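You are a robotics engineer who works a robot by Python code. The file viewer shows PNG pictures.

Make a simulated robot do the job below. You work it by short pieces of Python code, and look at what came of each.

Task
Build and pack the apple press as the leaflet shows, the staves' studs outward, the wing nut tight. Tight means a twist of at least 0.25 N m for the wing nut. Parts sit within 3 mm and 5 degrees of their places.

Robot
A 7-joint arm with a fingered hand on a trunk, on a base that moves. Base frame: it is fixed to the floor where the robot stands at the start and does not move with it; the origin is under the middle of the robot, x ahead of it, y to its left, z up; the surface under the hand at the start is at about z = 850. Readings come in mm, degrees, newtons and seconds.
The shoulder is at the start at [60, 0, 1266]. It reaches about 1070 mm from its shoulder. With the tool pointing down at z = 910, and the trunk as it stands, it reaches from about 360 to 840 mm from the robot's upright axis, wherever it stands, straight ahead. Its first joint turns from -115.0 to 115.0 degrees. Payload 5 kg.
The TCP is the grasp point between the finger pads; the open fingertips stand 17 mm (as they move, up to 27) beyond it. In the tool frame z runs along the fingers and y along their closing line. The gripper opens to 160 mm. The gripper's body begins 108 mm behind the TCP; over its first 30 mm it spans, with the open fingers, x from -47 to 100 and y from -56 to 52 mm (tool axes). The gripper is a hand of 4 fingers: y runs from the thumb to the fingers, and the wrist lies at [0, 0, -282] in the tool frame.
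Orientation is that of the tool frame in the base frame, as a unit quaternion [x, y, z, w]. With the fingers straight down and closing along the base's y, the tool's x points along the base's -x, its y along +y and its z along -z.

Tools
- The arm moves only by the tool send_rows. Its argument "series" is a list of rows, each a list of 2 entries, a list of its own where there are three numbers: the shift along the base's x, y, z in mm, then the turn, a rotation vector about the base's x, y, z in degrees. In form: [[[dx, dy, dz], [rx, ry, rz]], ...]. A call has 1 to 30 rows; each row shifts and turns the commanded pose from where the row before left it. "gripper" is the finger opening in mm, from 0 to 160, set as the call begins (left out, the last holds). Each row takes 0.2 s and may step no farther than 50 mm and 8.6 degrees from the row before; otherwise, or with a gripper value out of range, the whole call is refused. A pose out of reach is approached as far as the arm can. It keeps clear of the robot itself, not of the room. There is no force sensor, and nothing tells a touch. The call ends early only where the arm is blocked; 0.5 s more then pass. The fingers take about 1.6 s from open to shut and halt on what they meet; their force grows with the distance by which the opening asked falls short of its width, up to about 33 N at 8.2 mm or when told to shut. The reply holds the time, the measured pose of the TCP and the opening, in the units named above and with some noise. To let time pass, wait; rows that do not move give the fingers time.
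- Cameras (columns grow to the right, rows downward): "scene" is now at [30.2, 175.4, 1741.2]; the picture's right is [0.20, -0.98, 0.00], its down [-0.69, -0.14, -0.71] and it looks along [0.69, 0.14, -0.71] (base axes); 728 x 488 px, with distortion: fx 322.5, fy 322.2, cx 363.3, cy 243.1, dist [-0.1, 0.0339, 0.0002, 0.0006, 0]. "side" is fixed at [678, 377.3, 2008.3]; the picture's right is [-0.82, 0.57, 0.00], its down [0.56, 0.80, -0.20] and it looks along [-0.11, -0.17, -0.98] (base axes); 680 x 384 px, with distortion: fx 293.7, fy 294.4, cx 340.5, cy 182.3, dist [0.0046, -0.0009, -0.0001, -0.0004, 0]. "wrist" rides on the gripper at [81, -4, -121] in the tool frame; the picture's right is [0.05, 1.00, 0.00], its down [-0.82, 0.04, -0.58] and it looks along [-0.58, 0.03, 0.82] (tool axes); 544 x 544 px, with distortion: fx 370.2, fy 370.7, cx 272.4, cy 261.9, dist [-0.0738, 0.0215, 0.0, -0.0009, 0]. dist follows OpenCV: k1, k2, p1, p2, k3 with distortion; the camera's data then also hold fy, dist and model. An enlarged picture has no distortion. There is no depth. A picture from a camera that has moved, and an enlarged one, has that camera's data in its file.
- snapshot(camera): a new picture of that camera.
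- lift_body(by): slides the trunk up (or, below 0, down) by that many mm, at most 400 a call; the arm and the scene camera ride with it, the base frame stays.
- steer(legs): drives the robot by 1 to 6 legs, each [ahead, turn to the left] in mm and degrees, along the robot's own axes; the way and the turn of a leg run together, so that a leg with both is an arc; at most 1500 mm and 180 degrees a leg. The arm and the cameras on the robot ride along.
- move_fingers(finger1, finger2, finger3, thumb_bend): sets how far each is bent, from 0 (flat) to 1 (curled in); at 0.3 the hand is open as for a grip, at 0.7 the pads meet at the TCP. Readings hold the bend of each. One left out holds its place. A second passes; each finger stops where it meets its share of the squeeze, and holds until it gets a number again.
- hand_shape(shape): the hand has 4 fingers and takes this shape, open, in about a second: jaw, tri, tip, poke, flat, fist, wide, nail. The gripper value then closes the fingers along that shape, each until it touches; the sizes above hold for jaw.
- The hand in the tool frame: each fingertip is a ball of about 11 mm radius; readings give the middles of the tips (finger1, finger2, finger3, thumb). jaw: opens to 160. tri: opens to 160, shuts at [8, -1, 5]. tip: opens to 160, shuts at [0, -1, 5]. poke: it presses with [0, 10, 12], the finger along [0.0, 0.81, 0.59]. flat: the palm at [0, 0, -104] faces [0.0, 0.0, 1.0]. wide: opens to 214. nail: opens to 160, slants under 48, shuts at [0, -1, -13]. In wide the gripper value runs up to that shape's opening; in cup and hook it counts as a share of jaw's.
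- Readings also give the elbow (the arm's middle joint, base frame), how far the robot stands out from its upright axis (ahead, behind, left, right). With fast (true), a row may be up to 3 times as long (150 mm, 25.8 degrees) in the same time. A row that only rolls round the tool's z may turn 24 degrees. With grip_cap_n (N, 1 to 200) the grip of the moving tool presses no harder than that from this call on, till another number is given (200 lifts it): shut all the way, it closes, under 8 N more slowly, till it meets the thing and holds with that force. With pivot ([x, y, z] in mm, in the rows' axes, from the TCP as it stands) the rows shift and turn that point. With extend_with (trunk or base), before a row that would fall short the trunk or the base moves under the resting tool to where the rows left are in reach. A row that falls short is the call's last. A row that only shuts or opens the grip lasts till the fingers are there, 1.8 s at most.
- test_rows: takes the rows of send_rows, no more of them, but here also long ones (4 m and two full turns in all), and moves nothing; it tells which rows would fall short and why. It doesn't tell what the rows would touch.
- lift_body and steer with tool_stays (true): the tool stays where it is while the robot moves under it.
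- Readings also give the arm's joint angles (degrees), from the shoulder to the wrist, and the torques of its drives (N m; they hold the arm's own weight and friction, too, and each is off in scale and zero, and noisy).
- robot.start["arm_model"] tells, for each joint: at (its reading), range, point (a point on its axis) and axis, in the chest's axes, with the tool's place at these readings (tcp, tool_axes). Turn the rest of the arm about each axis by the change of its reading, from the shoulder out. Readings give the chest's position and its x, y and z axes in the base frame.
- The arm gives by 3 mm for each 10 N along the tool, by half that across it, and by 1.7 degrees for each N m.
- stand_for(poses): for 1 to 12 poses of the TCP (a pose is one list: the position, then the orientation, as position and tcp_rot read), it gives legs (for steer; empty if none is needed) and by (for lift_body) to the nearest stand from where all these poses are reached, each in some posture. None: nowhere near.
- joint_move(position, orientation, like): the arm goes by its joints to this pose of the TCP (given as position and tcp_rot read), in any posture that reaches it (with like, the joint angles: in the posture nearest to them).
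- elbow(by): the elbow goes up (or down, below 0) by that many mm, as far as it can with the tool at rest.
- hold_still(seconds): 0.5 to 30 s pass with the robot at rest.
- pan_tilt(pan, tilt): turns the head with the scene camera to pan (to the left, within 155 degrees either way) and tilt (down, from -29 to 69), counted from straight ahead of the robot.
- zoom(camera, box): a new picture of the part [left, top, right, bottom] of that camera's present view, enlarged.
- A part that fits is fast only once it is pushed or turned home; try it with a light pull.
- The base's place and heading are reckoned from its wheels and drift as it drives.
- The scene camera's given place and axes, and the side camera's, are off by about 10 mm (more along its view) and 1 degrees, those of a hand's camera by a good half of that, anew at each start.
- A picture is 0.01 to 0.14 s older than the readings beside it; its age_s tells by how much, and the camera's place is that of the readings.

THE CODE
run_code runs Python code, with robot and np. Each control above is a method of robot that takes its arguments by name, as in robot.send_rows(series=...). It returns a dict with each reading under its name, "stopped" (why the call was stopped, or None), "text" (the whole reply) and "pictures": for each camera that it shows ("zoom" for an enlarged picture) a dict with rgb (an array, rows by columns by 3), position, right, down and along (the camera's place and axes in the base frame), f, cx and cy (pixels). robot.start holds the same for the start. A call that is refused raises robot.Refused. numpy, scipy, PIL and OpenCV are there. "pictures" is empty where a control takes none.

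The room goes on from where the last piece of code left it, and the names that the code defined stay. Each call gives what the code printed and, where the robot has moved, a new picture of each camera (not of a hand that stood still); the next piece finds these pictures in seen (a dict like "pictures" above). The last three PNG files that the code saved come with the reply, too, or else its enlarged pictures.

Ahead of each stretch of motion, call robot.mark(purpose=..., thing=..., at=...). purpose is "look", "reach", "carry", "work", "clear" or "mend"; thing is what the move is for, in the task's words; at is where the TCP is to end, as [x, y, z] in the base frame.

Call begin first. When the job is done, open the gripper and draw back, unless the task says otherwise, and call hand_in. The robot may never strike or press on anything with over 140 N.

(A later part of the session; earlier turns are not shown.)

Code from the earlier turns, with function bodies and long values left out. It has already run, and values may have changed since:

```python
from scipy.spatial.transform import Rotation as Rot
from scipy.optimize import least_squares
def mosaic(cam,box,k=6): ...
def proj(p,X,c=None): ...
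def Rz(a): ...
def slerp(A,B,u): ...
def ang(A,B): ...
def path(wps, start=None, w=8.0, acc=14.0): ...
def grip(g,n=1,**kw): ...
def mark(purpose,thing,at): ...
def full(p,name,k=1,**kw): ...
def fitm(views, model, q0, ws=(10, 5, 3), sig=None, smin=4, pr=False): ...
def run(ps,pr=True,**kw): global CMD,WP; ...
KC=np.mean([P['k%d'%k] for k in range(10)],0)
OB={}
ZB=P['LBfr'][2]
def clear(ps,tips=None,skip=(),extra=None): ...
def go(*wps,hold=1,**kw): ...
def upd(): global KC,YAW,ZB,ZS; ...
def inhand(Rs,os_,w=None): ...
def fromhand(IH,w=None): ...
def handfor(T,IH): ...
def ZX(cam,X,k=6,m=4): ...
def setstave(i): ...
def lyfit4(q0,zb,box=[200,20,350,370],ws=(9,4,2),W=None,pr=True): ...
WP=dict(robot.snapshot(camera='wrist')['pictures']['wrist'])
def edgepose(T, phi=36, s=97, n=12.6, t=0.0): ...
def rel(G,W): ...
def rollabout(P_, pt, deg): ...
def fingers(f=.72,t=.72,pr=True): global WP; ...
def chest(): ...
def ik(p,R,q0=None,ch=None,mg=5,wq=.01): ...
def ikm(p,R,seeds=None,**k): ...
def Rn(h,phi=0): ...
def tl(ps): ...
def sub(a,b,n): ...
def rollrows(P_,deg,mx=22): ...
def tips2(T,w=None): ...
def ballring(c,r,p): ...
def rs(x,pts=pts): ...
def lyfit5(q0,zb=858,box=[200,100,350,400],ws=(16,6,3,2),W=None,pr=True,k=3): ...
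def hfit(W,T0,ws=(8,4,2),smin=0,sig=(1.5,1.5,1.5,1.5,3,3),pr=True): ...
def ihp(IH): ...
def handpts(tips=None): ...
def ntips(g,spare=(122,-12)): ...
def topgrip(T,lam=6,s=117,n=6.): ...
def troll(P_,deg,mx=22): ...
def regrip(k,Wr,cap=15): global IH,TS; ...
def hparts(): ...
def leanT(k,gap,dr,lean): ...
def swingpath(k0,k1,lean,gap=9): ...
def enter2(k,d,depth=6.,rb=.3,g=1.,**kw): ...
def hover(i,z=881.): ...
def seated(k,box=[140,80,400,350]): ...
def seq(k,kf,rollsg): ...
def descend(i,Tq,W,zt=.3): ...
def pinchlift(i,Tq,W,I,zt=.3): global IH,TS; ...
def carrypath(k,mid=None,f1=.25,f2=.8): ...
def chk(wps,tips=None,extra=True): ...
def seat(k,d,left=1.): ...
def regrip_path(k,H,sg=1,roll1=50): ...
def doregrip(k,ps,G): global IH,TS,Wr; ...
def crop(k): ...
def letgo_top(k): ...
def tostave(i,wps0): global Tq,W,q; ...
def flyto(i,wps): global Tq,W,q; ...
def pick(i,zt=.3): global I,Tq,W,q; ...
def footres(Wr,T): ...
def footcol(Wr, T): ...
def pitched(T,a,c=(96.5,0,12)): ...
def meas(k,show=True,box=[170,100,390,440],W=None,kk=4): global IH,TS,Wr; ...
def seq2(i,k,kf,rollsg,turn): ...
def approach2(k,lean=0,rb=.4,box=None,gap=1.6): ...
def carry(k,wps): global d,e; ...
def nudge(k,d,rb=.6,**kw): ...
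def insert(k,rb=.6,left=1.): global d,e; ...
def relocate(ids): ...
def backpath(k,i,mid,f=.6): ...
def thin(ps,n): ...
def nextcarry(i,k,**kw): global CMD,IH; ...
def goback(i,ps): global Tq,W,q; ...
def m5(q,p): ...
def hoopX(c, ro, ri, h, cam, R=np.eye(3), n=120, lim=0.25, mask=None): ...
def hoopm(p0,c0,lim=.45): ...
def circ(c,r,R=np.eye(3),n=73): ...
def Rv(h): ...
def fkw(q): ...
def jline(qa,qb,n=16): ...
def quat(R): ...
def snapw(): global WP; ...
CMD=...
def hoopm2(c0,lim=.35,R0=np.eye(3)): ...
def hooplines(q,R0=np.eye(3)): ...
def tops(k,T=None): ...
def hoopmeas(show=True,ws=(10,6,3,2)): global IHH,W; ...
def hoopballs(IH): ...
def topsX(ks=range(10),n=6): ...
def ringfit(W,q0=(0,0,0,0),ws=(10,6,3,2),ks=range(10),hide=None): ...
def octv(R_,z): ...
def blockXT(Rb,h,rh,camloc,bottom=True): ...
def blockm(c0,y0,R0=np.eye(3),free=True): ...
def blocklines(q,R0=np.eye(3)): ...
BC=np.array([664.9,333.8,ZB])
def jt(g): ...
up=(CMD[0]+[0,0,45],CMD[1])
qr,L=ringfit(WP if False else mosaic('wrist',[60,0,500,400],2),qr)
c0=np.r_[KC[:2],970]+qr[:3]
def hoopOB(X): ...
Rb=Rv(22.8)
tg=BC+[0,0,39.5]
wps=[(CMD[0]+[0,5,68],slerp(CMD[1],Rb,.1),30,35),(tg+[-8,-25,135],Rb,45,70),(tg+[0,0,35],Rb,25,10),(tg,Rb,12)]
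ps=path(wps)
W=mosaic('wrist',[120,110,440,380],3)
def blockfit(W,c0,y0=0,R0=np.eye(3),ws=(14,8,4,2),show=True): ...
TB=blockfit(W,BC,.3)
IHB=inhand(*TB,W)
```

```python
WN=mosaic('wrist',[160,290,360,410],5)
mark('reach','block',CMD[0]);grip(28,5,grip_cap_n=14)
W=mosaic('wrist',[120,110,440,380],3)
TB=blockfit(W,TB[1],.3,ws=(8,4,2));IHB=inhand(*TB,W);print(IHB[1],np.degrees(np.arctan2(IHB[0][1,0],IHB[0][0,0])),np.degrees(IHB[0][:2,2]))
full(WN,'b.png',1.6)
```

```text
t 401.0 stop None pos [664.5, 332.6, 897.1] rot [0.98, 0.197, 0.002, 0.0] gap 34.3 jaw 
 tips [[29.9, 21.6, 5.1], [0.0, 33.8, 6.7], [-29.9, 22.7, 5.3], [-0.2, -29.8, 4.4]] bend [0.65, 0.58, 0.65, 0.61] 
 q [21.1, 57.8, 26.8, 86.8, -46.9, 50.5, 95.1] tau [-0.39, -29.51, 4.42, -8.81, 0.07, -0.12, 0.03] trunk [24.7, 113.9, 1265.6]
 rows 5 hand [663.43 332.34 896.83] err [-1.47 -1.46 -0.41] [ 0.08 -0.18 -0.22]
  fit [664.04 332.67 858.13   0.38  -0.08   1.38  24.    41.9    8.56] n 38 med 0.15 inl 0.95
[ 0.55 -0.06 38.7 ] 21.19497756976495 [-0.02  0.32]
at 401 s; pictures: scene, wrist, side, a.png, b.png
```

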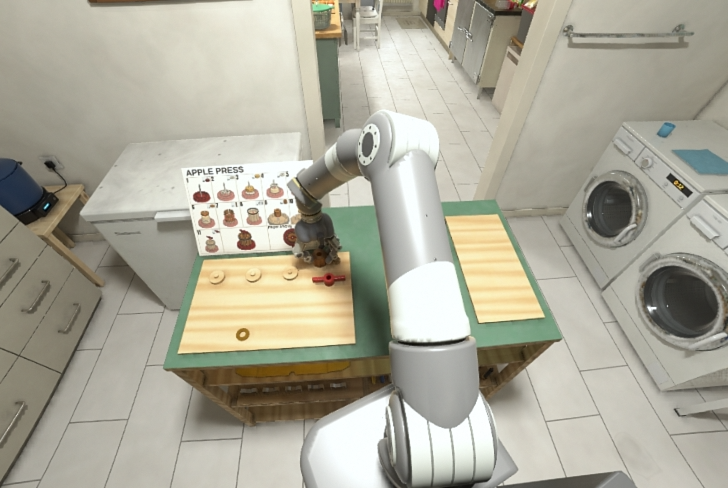

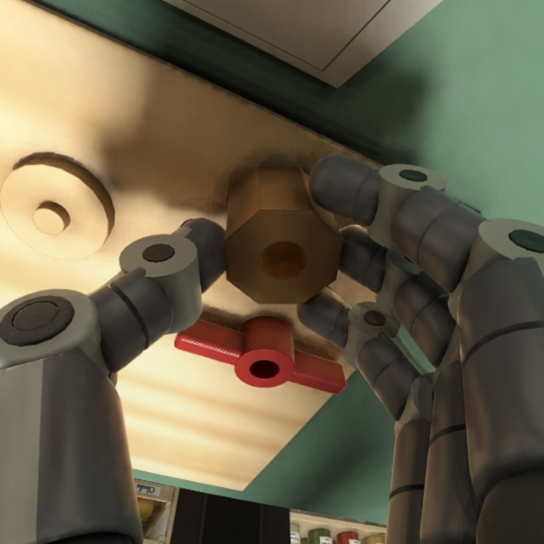

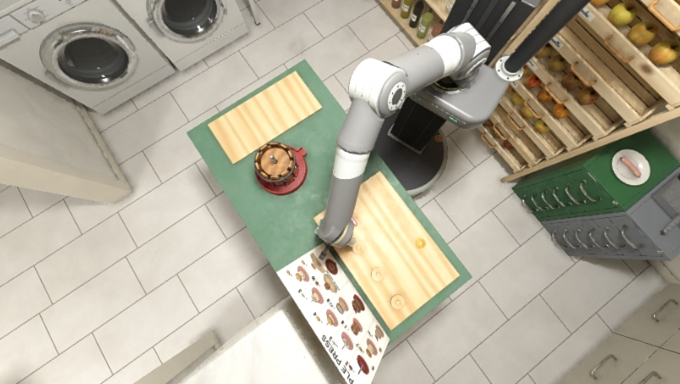

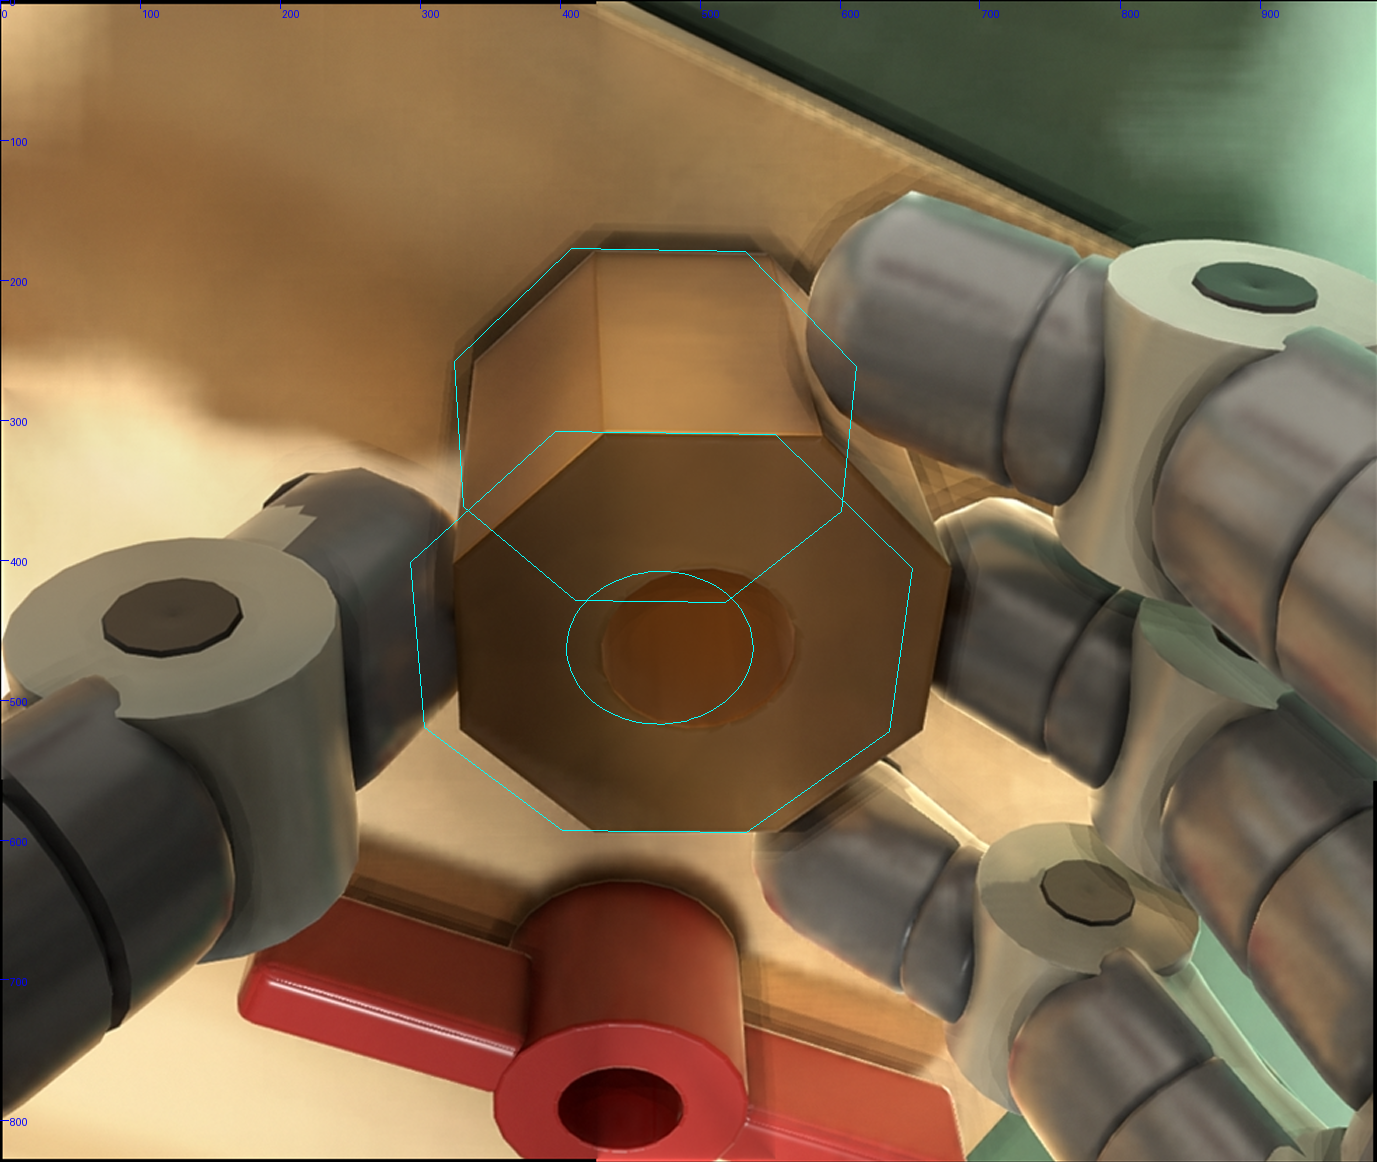

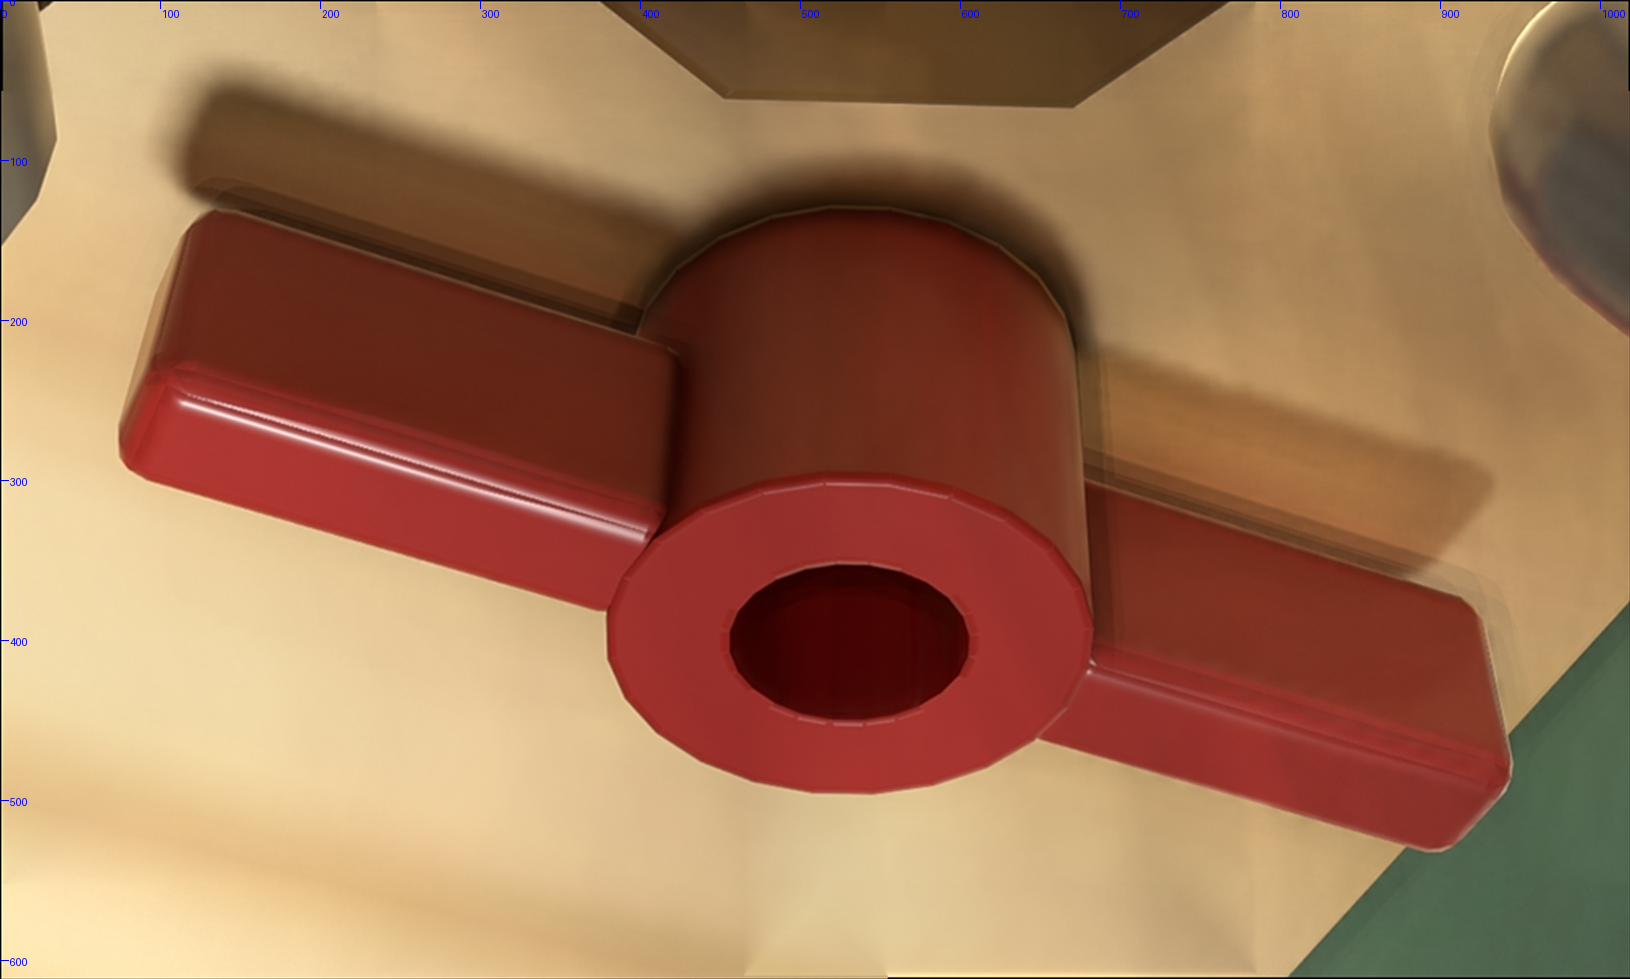

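```python
def blockcorners(W,T0,top,bot):
    R0,c0=T0;V=octv(24,0)[:8];U=[]
    for L,z in((top,41.9),(bot,0)):
        uv=proj(W,(V+[0,0,z])@R0.T+c0);sh=None
        for a in L: U.append((V[np.linalg.norm(uv+[30,0]-a,axis=1).argmin()]+[0,0,z],np.array(a,float)))
    def res(q):
        R=Rot.from_rotvec(np.radians(q[3:])).as_matrix()@R0;return np.concatenate([proj(W,q[:3]+R@X)-a for X,a in U])
    s=least_squares(res,np.r_[c0,0,0,0]);print('rms',np.sqrt((s.fun**2).mean()));return Rot.from_rotvec(np.radians(s.x[3:])).as_matrix()@R0,s.x[:3]
T1=blockcorners(W,TB,np.array([(604,433),(821,436),(950,568),(923,729),(777,830),(598,829),(461,730),(454,564)])/1.4,np.array([(594,252),(773,255),(475,361)])/1.4)
TB=blockfit(W,T1[1],0,T1[0],ws=(5,3,2));IHB=inhand(*TB,W)
def prB(IH): print(' in hand',IH[1],'yaw',np.degrees(np.arctan2(IH[0][1,0],IH[0][0,0])).round(1),'axis',np.degrees(IH[0][:2,2]))
prB(IHB);print(TB[1],np.degrees(TB[0][:2,2]))
```

```text
rms 0.9737011590982624
  fit [664.82 330.87 858.08   0.24   0.09  -0.23  24.    41.9    8.93] n 89 med 0.12 inl 0.92
 in hand [ 0.58  1.9  38.74] yaw 22.3 axis [-0.01  2.5 ]
[664.82 330.87 858.08] [ 0.77 -2.39]
at 401 s; pictures: a.png
```

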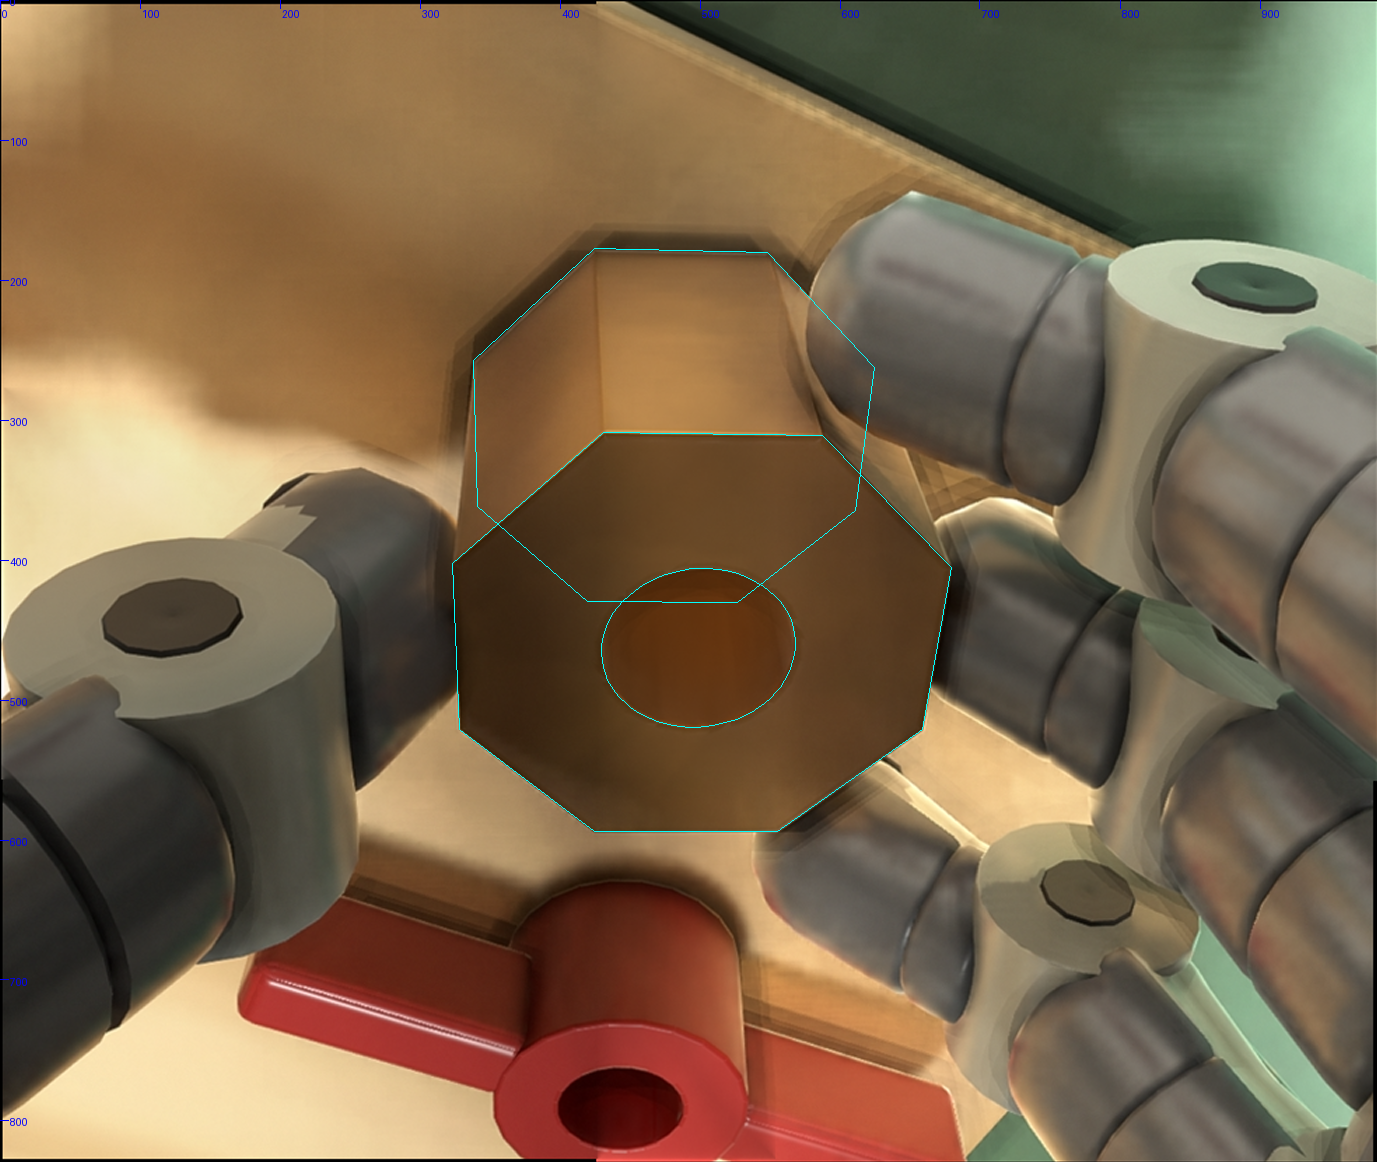

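```python
def blockballs(IH):
    X=np.r_[octv(21,3)[:8],octv(21,20)[:8],octv(21,39)[:8]];return np.c_[X@IH[0].T+IH[1],np.full(24,3.)]
OB.pop('block',None)
ZT=1043.5
Tt=(Rz(YAW-18),np.r_[KC[:2],ZT+7]);tg,Rt=handfor(Tt,IHB);print(ang(Rt,CMD[1]),tg)
tg=tg+[0,0,0]
wps=[(CMD[0]+[-6,-10,165],slerp(CMD[1],Rt,.2),38,110),(tg+[-4,45,28],Rt,42,60),(tg+[0,0,10],Rt,16,6),(tg,Rt,7)]
ps=path(wps);clear(ps[1:-4],extra=blockballs(IHB));print([(round(float(np.linalg.norm((p+R@IHB[1])[:2]-KC[:2]))),round(float((p+R@IHB[1])[2]))) for p,R in ps])
```

```text
4.984584652629336 [ 699.05   -0.28 1089.13]
clear 11 {}
[(336, 872), (335, 900), (333, 936), (326, 973), (305, 1005), (273, 1028), (234, 1041), (194, 1050), (154, 1057), (113, 1065), (75, 1072), (46, 1073), (25, 1070), (10, 1065), (0, 1057), (0, 1050)]
at 401 s; pictures: none, as the robot has not moved
```

```python
mark('carry','block',tg);run(ps+[ps[-1]])
def blockmeas(q0=(0,0,0,0)):
    global W,IHB,TB,qr
    W=mosaic('wrist',[110,10,450,370],3);T0=fromhand(IHB,W)
    TB=blockfit(W,T0[1],0,T0[0],ws=(12,6,3,2),show=False);IHB=inhand(*TB,W);prB(IHB)
    hide=np.c_[np.array([[0,0,z] for z in(2,12,22,32,42)])@TB[0].T+TB[1],np.full(5,24.)]
    qr,L=ringfit(W,q0,ws=(14,8,4,2),hide=hide)
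    full(W,'a.png',1.3,lines=L+blocklines(np.r_[TB[1],0,0,0,24,41.9,8.9],TB[0]))
    d=TB[1]-np.r_[KC[:2],0]-qr[:3];print('block bottom rel axis',d,'tilt',np.degrees(TB[0][:2,2]),'yaw',np.degrees(np.arctan2(TB[0][1,0],TB[0][0,0])).round(1));return d
d=blockmeas()
sb=[np.r_[KC[:2]+[sx*40,sy*40],z] for sx in(-1,1) for sy in(-1,1) for z in (980,1100)]
S=ZX('scene',sb);full(S,'b.png',2)
```

```text
t 404.7 stop None pos [698.6, 1.4, 1087.9] rot [0.972, 0.236, 0.006, 0.023] gap 33.4 jaw 
 tips [[30.2, 21.0, 4.6], [0.0, 33.8, 6.7], [-29.6, 21.3, 5.0], [-0.2, -29.8, 4.4]] bend [0.66, 0.58, 0.65, 0.62] 
 q [52.4, 41.5, 29.5, 84.0, -44.1, 69.6, 48.4] tau [-1.15, -28.57, 4.27, -11.59, 0.1, -0.29, 0.04] trunk [25.2, 114.1, 1265.9]
 rows 17 hand [ 697.78    0.46 1089.97] err [-1.27  0.74  0.85] [-0.2  -0.08  0.07]
  fit [ 700.05   -2.68 1051.26    0.08    0.2     0.2    24.     41.9     8.9 ] n 83 med 0.14 inl 0.9
 in hand [ 0.6   2.   38.85] yaw 22.1 axis [0.14 2.66]
  fit [-0.97 -0.6   1.87  0.15] n 81 med 0.43 inl 0.79
block bottom rel axis [  -0.18    1.13 1049.39] tilt [0.12 0.12] yaw 5.0
at 405 s; pictures: scene, wrist, side, a.png, b.png
```

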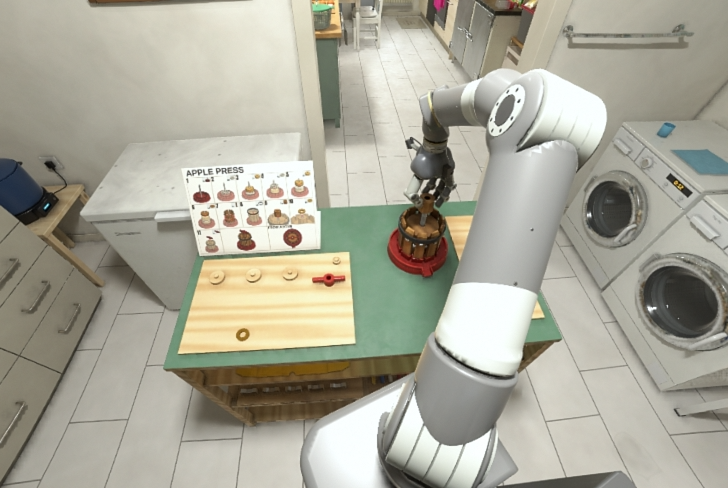

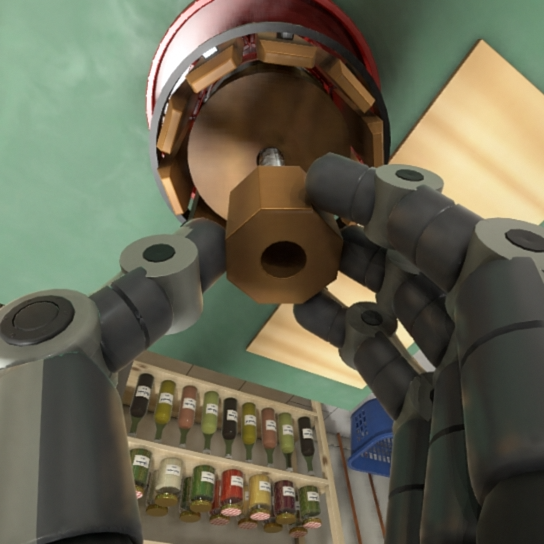

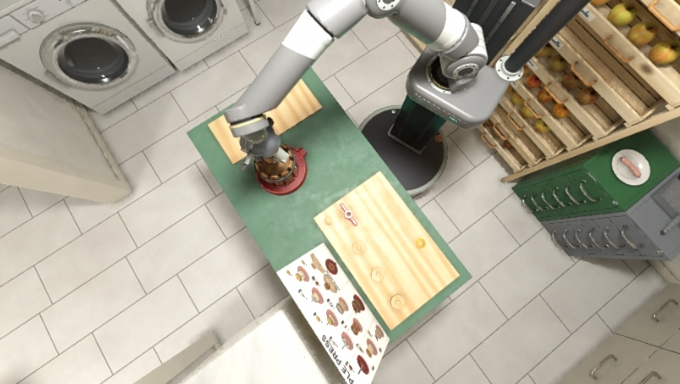

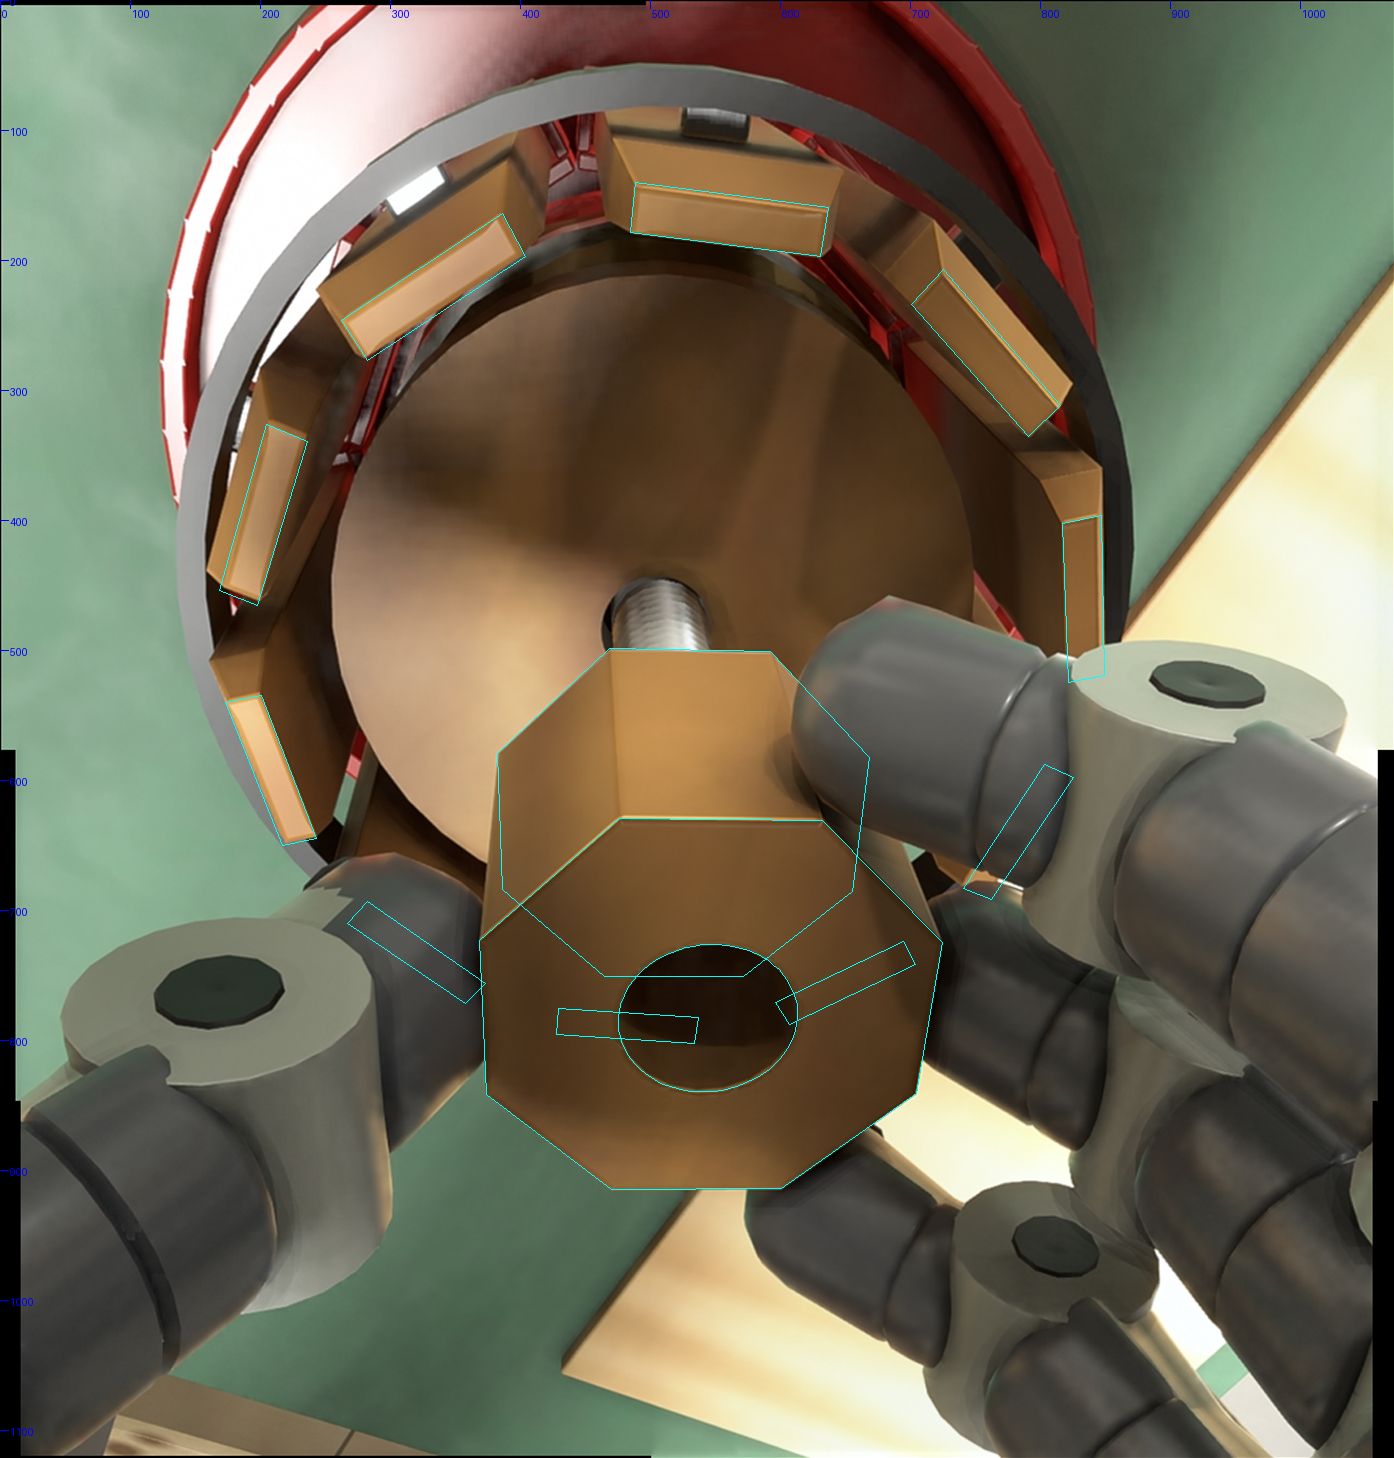

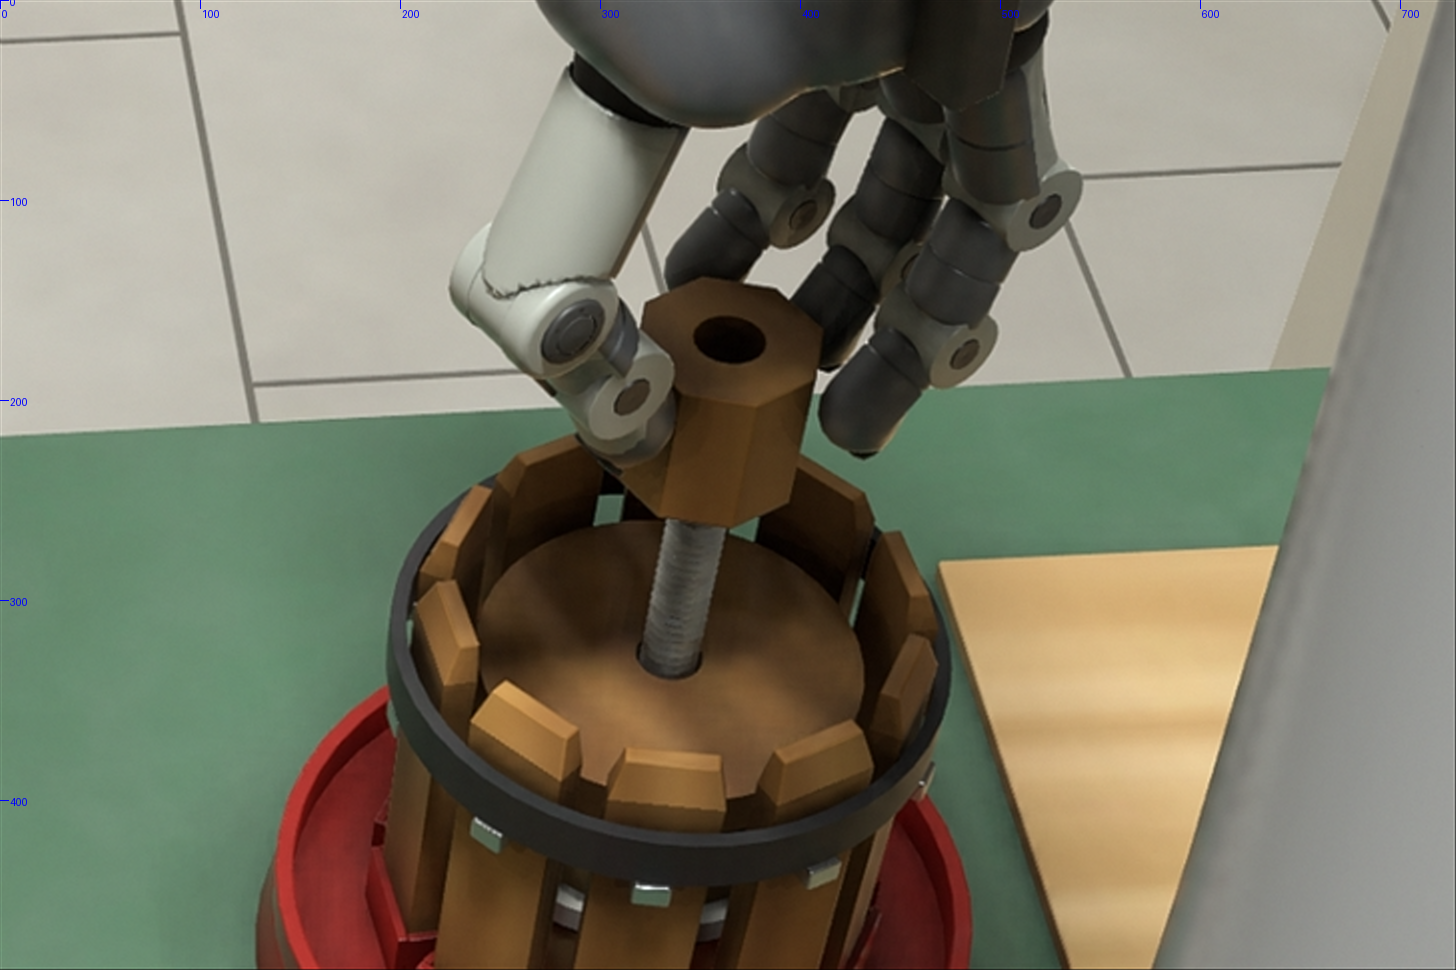

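```python
tg=CMD[0]+[0,-.7,-34]
mark('carry','block',tg+[0,0,-35])
go((np.r_[tg[:2],CMD[0][2]-4],None,4,1),(tg,None,6),hold=1)
d=blockmeas(qr)
```

```text
t 406.4 stop None pos [697.7, 0.7, 1056.8] rot [0.972, 0.236, 0.006, 0.023] gap 32.0 jaw 
 tips [[30.2, 21.0, 4.6], [0.2, 33.6, 7.1], [-29.6, 21.3, 5.0], [-0.2, -29.8, 4.4]] bend [0.66, 0.59, 0.65, 0.62] 
 q [51.8, 43.9, 28.3, 85.0, -44.0, 65.6, 50.5] tau [-0.59, -29.38, 4.51, -11.11, 0.17, -0.29, 0.09] trunk [25.2, 114.2, 1265.9]
 rows 8 hand [ 698.5    -0.45 1056.71] err [-0.55  0.53  1.58] [-0.23 -0.15  0.03]
  fit [ 701.06   -3.95 1017.73   -1.02   -0.58   -0.1    24.     41.9     8.92] n 86 med 0.09 inl 0.94
 in hand [ 0.66  2.39 39.14] yaw 22.2 axis [0.09 1.49]
  fit [-1.34 -1.   -0.65  0.02] n 55 med 0.29 inl 0.8
block bottom rel axis [   1.2     0.26 1018.38] tilt [-0.53  1.17] yaw 4.9
at 406 s; pictures: scene, wrist, side, a.png
```

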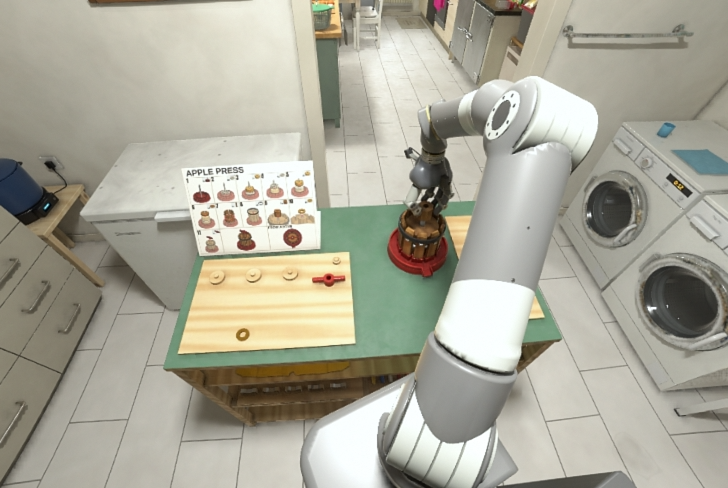

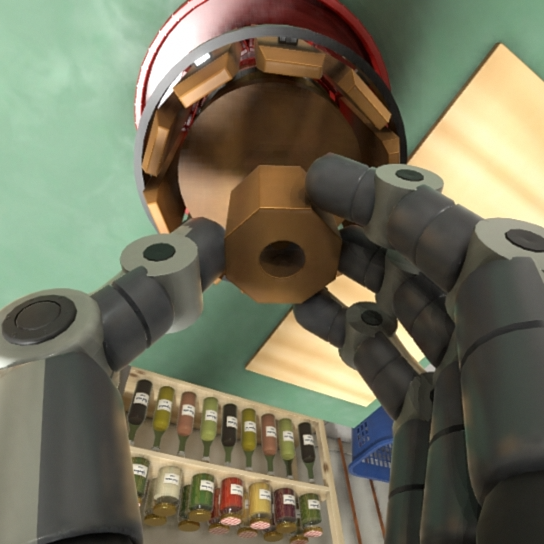

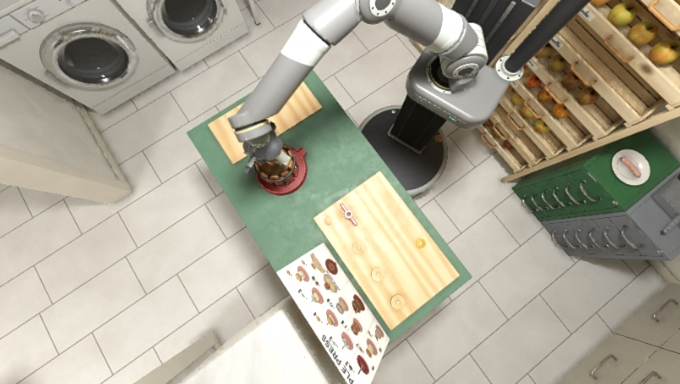

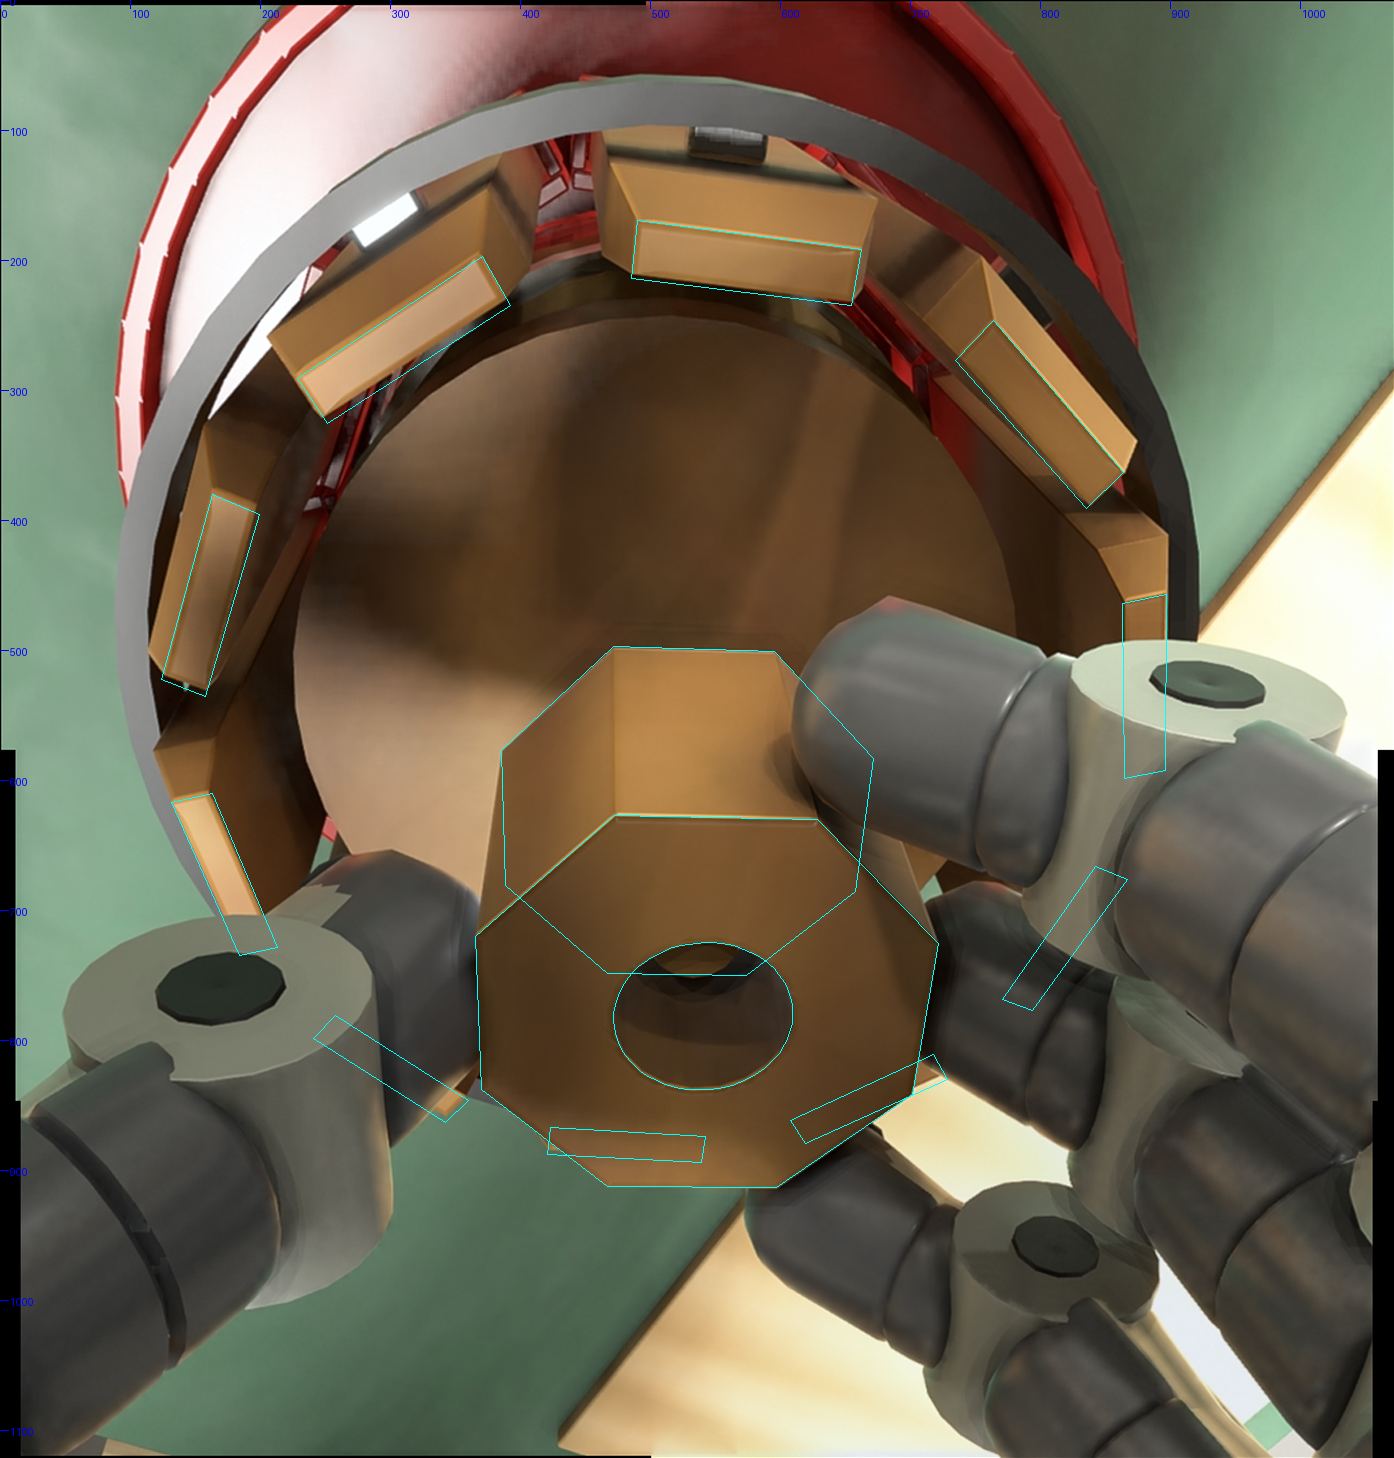

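```python
tg=CMD[0]+[-.7,-.5,-36.5]
clear([(tg,CMD[1])]);clear([(tg,CMD[1])],jt(55))
mark('carry','block',tg)
go((tg,None,7),hold=1)
d=blockmeas(qr)
S=ZX('scene',sb);full(S,'b.png',2,lines=blocklines(np.r_[KC[:2],980,0,0,YAW-18,24,41.9,8.9]))
```

```text
clear 1 {'pl3': (9.7, 0, [-0.0, -44.0, -9.0]), 'spindle': (11.6, 0, [0.0, 34.0, 7.0]), 'pl2': (12.0, 0, [-0.0, -44.0, -9.0]), 'pl6': (12.7, 0, [-30.0, 26.0, 1.0]), 'pl9': (14.7, 0, [30.0, 31.0, -4.0]), 'pl8': (15.0, 0, [0.0, 43.0, -2.0]), 'pl7': (15.5, 0, [-30.0, 36.0, -8.0]), 'pl0': (19.7, 0, [30.0, 21.0, 5.0]), 'pl5': (20.1, 0, [-30.0, 21.0, 5.0]), 'stack': (20.4, 0, [-0.0, -30.0, 4.0]), 'pl4': (23.8, 0, [-0.0, -39.0, -5.0])}
clear 1 {'pl3': (3.8, 0, [0.0, -45.0, -1.0]), 'pl6': (4.9, 0, [-30.0, 38.0, 6.0]), 'pl7': (5.4, 0, [-30.0, 38.0, 6.0]), 'pl9': (5.8, 0, [30.0, 38.0, 6.0]), 'pl2': (6.8, 0, [0.0, -45.0, -1.0]), 'pl8': (8.1, 0, [30.0, 43.0, 1.0]), 'spindle': (16.5, 0, [0.0, 38.0, 6.0]), 'stack': (20.3, 0, [0.0, -40.0, 4.0]), 'pl4': (22.0, 0, [0.0, -40.0, 4.0]), 'pl0': (23.9, 0, [30.0, 38.0, 6.0])}
t 408.0 stop None pos [698.6, -1.1, 1020.1] rot [0.972, 0.236, 0.006, 0.022] gap 32.0 jaw 
 tips [[30.2, 21.0, 4.6], [0.2, 33.6, 7.1], [-29.6, 21.3, 5.0], [-0.2, -29.8, 4.4]] bend [0.66, 0.59, 0.65, 0.62] 
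 q [52.0, 47.1, 28.5, 85.6, -45.5, 61.9, 53.5] tau [-0.65, -28.73, 4.63, -10.59, 0.14, -0.31, 0.1] trunk [25.0, 114.2, 1265.9]
 rows 7 hand [ 698.98   -1.8  1019.74] err [ 0.63 -0.32  1.11] [-0.21 -0.12  0.11]
  fit [701.46  -5.1  981.     0.42   0.12  -0.01  24.    41.9    8.96] n 77 med 0.09 inl 0.88
 in hand [ 0.7   2.22 38.88] yaw 22.2 axis [0.   1.91]
  fit [-0.53 -1.56 -0.73 -0.16] n 62 med 0.22 inl 0.82
block bottom rel axis [  0.8   -0.33 981.73] tilt [-0.38  0.73] yaw 5.0
at 408 s; pictures: scene, wrist, side, a.png, b.png
```

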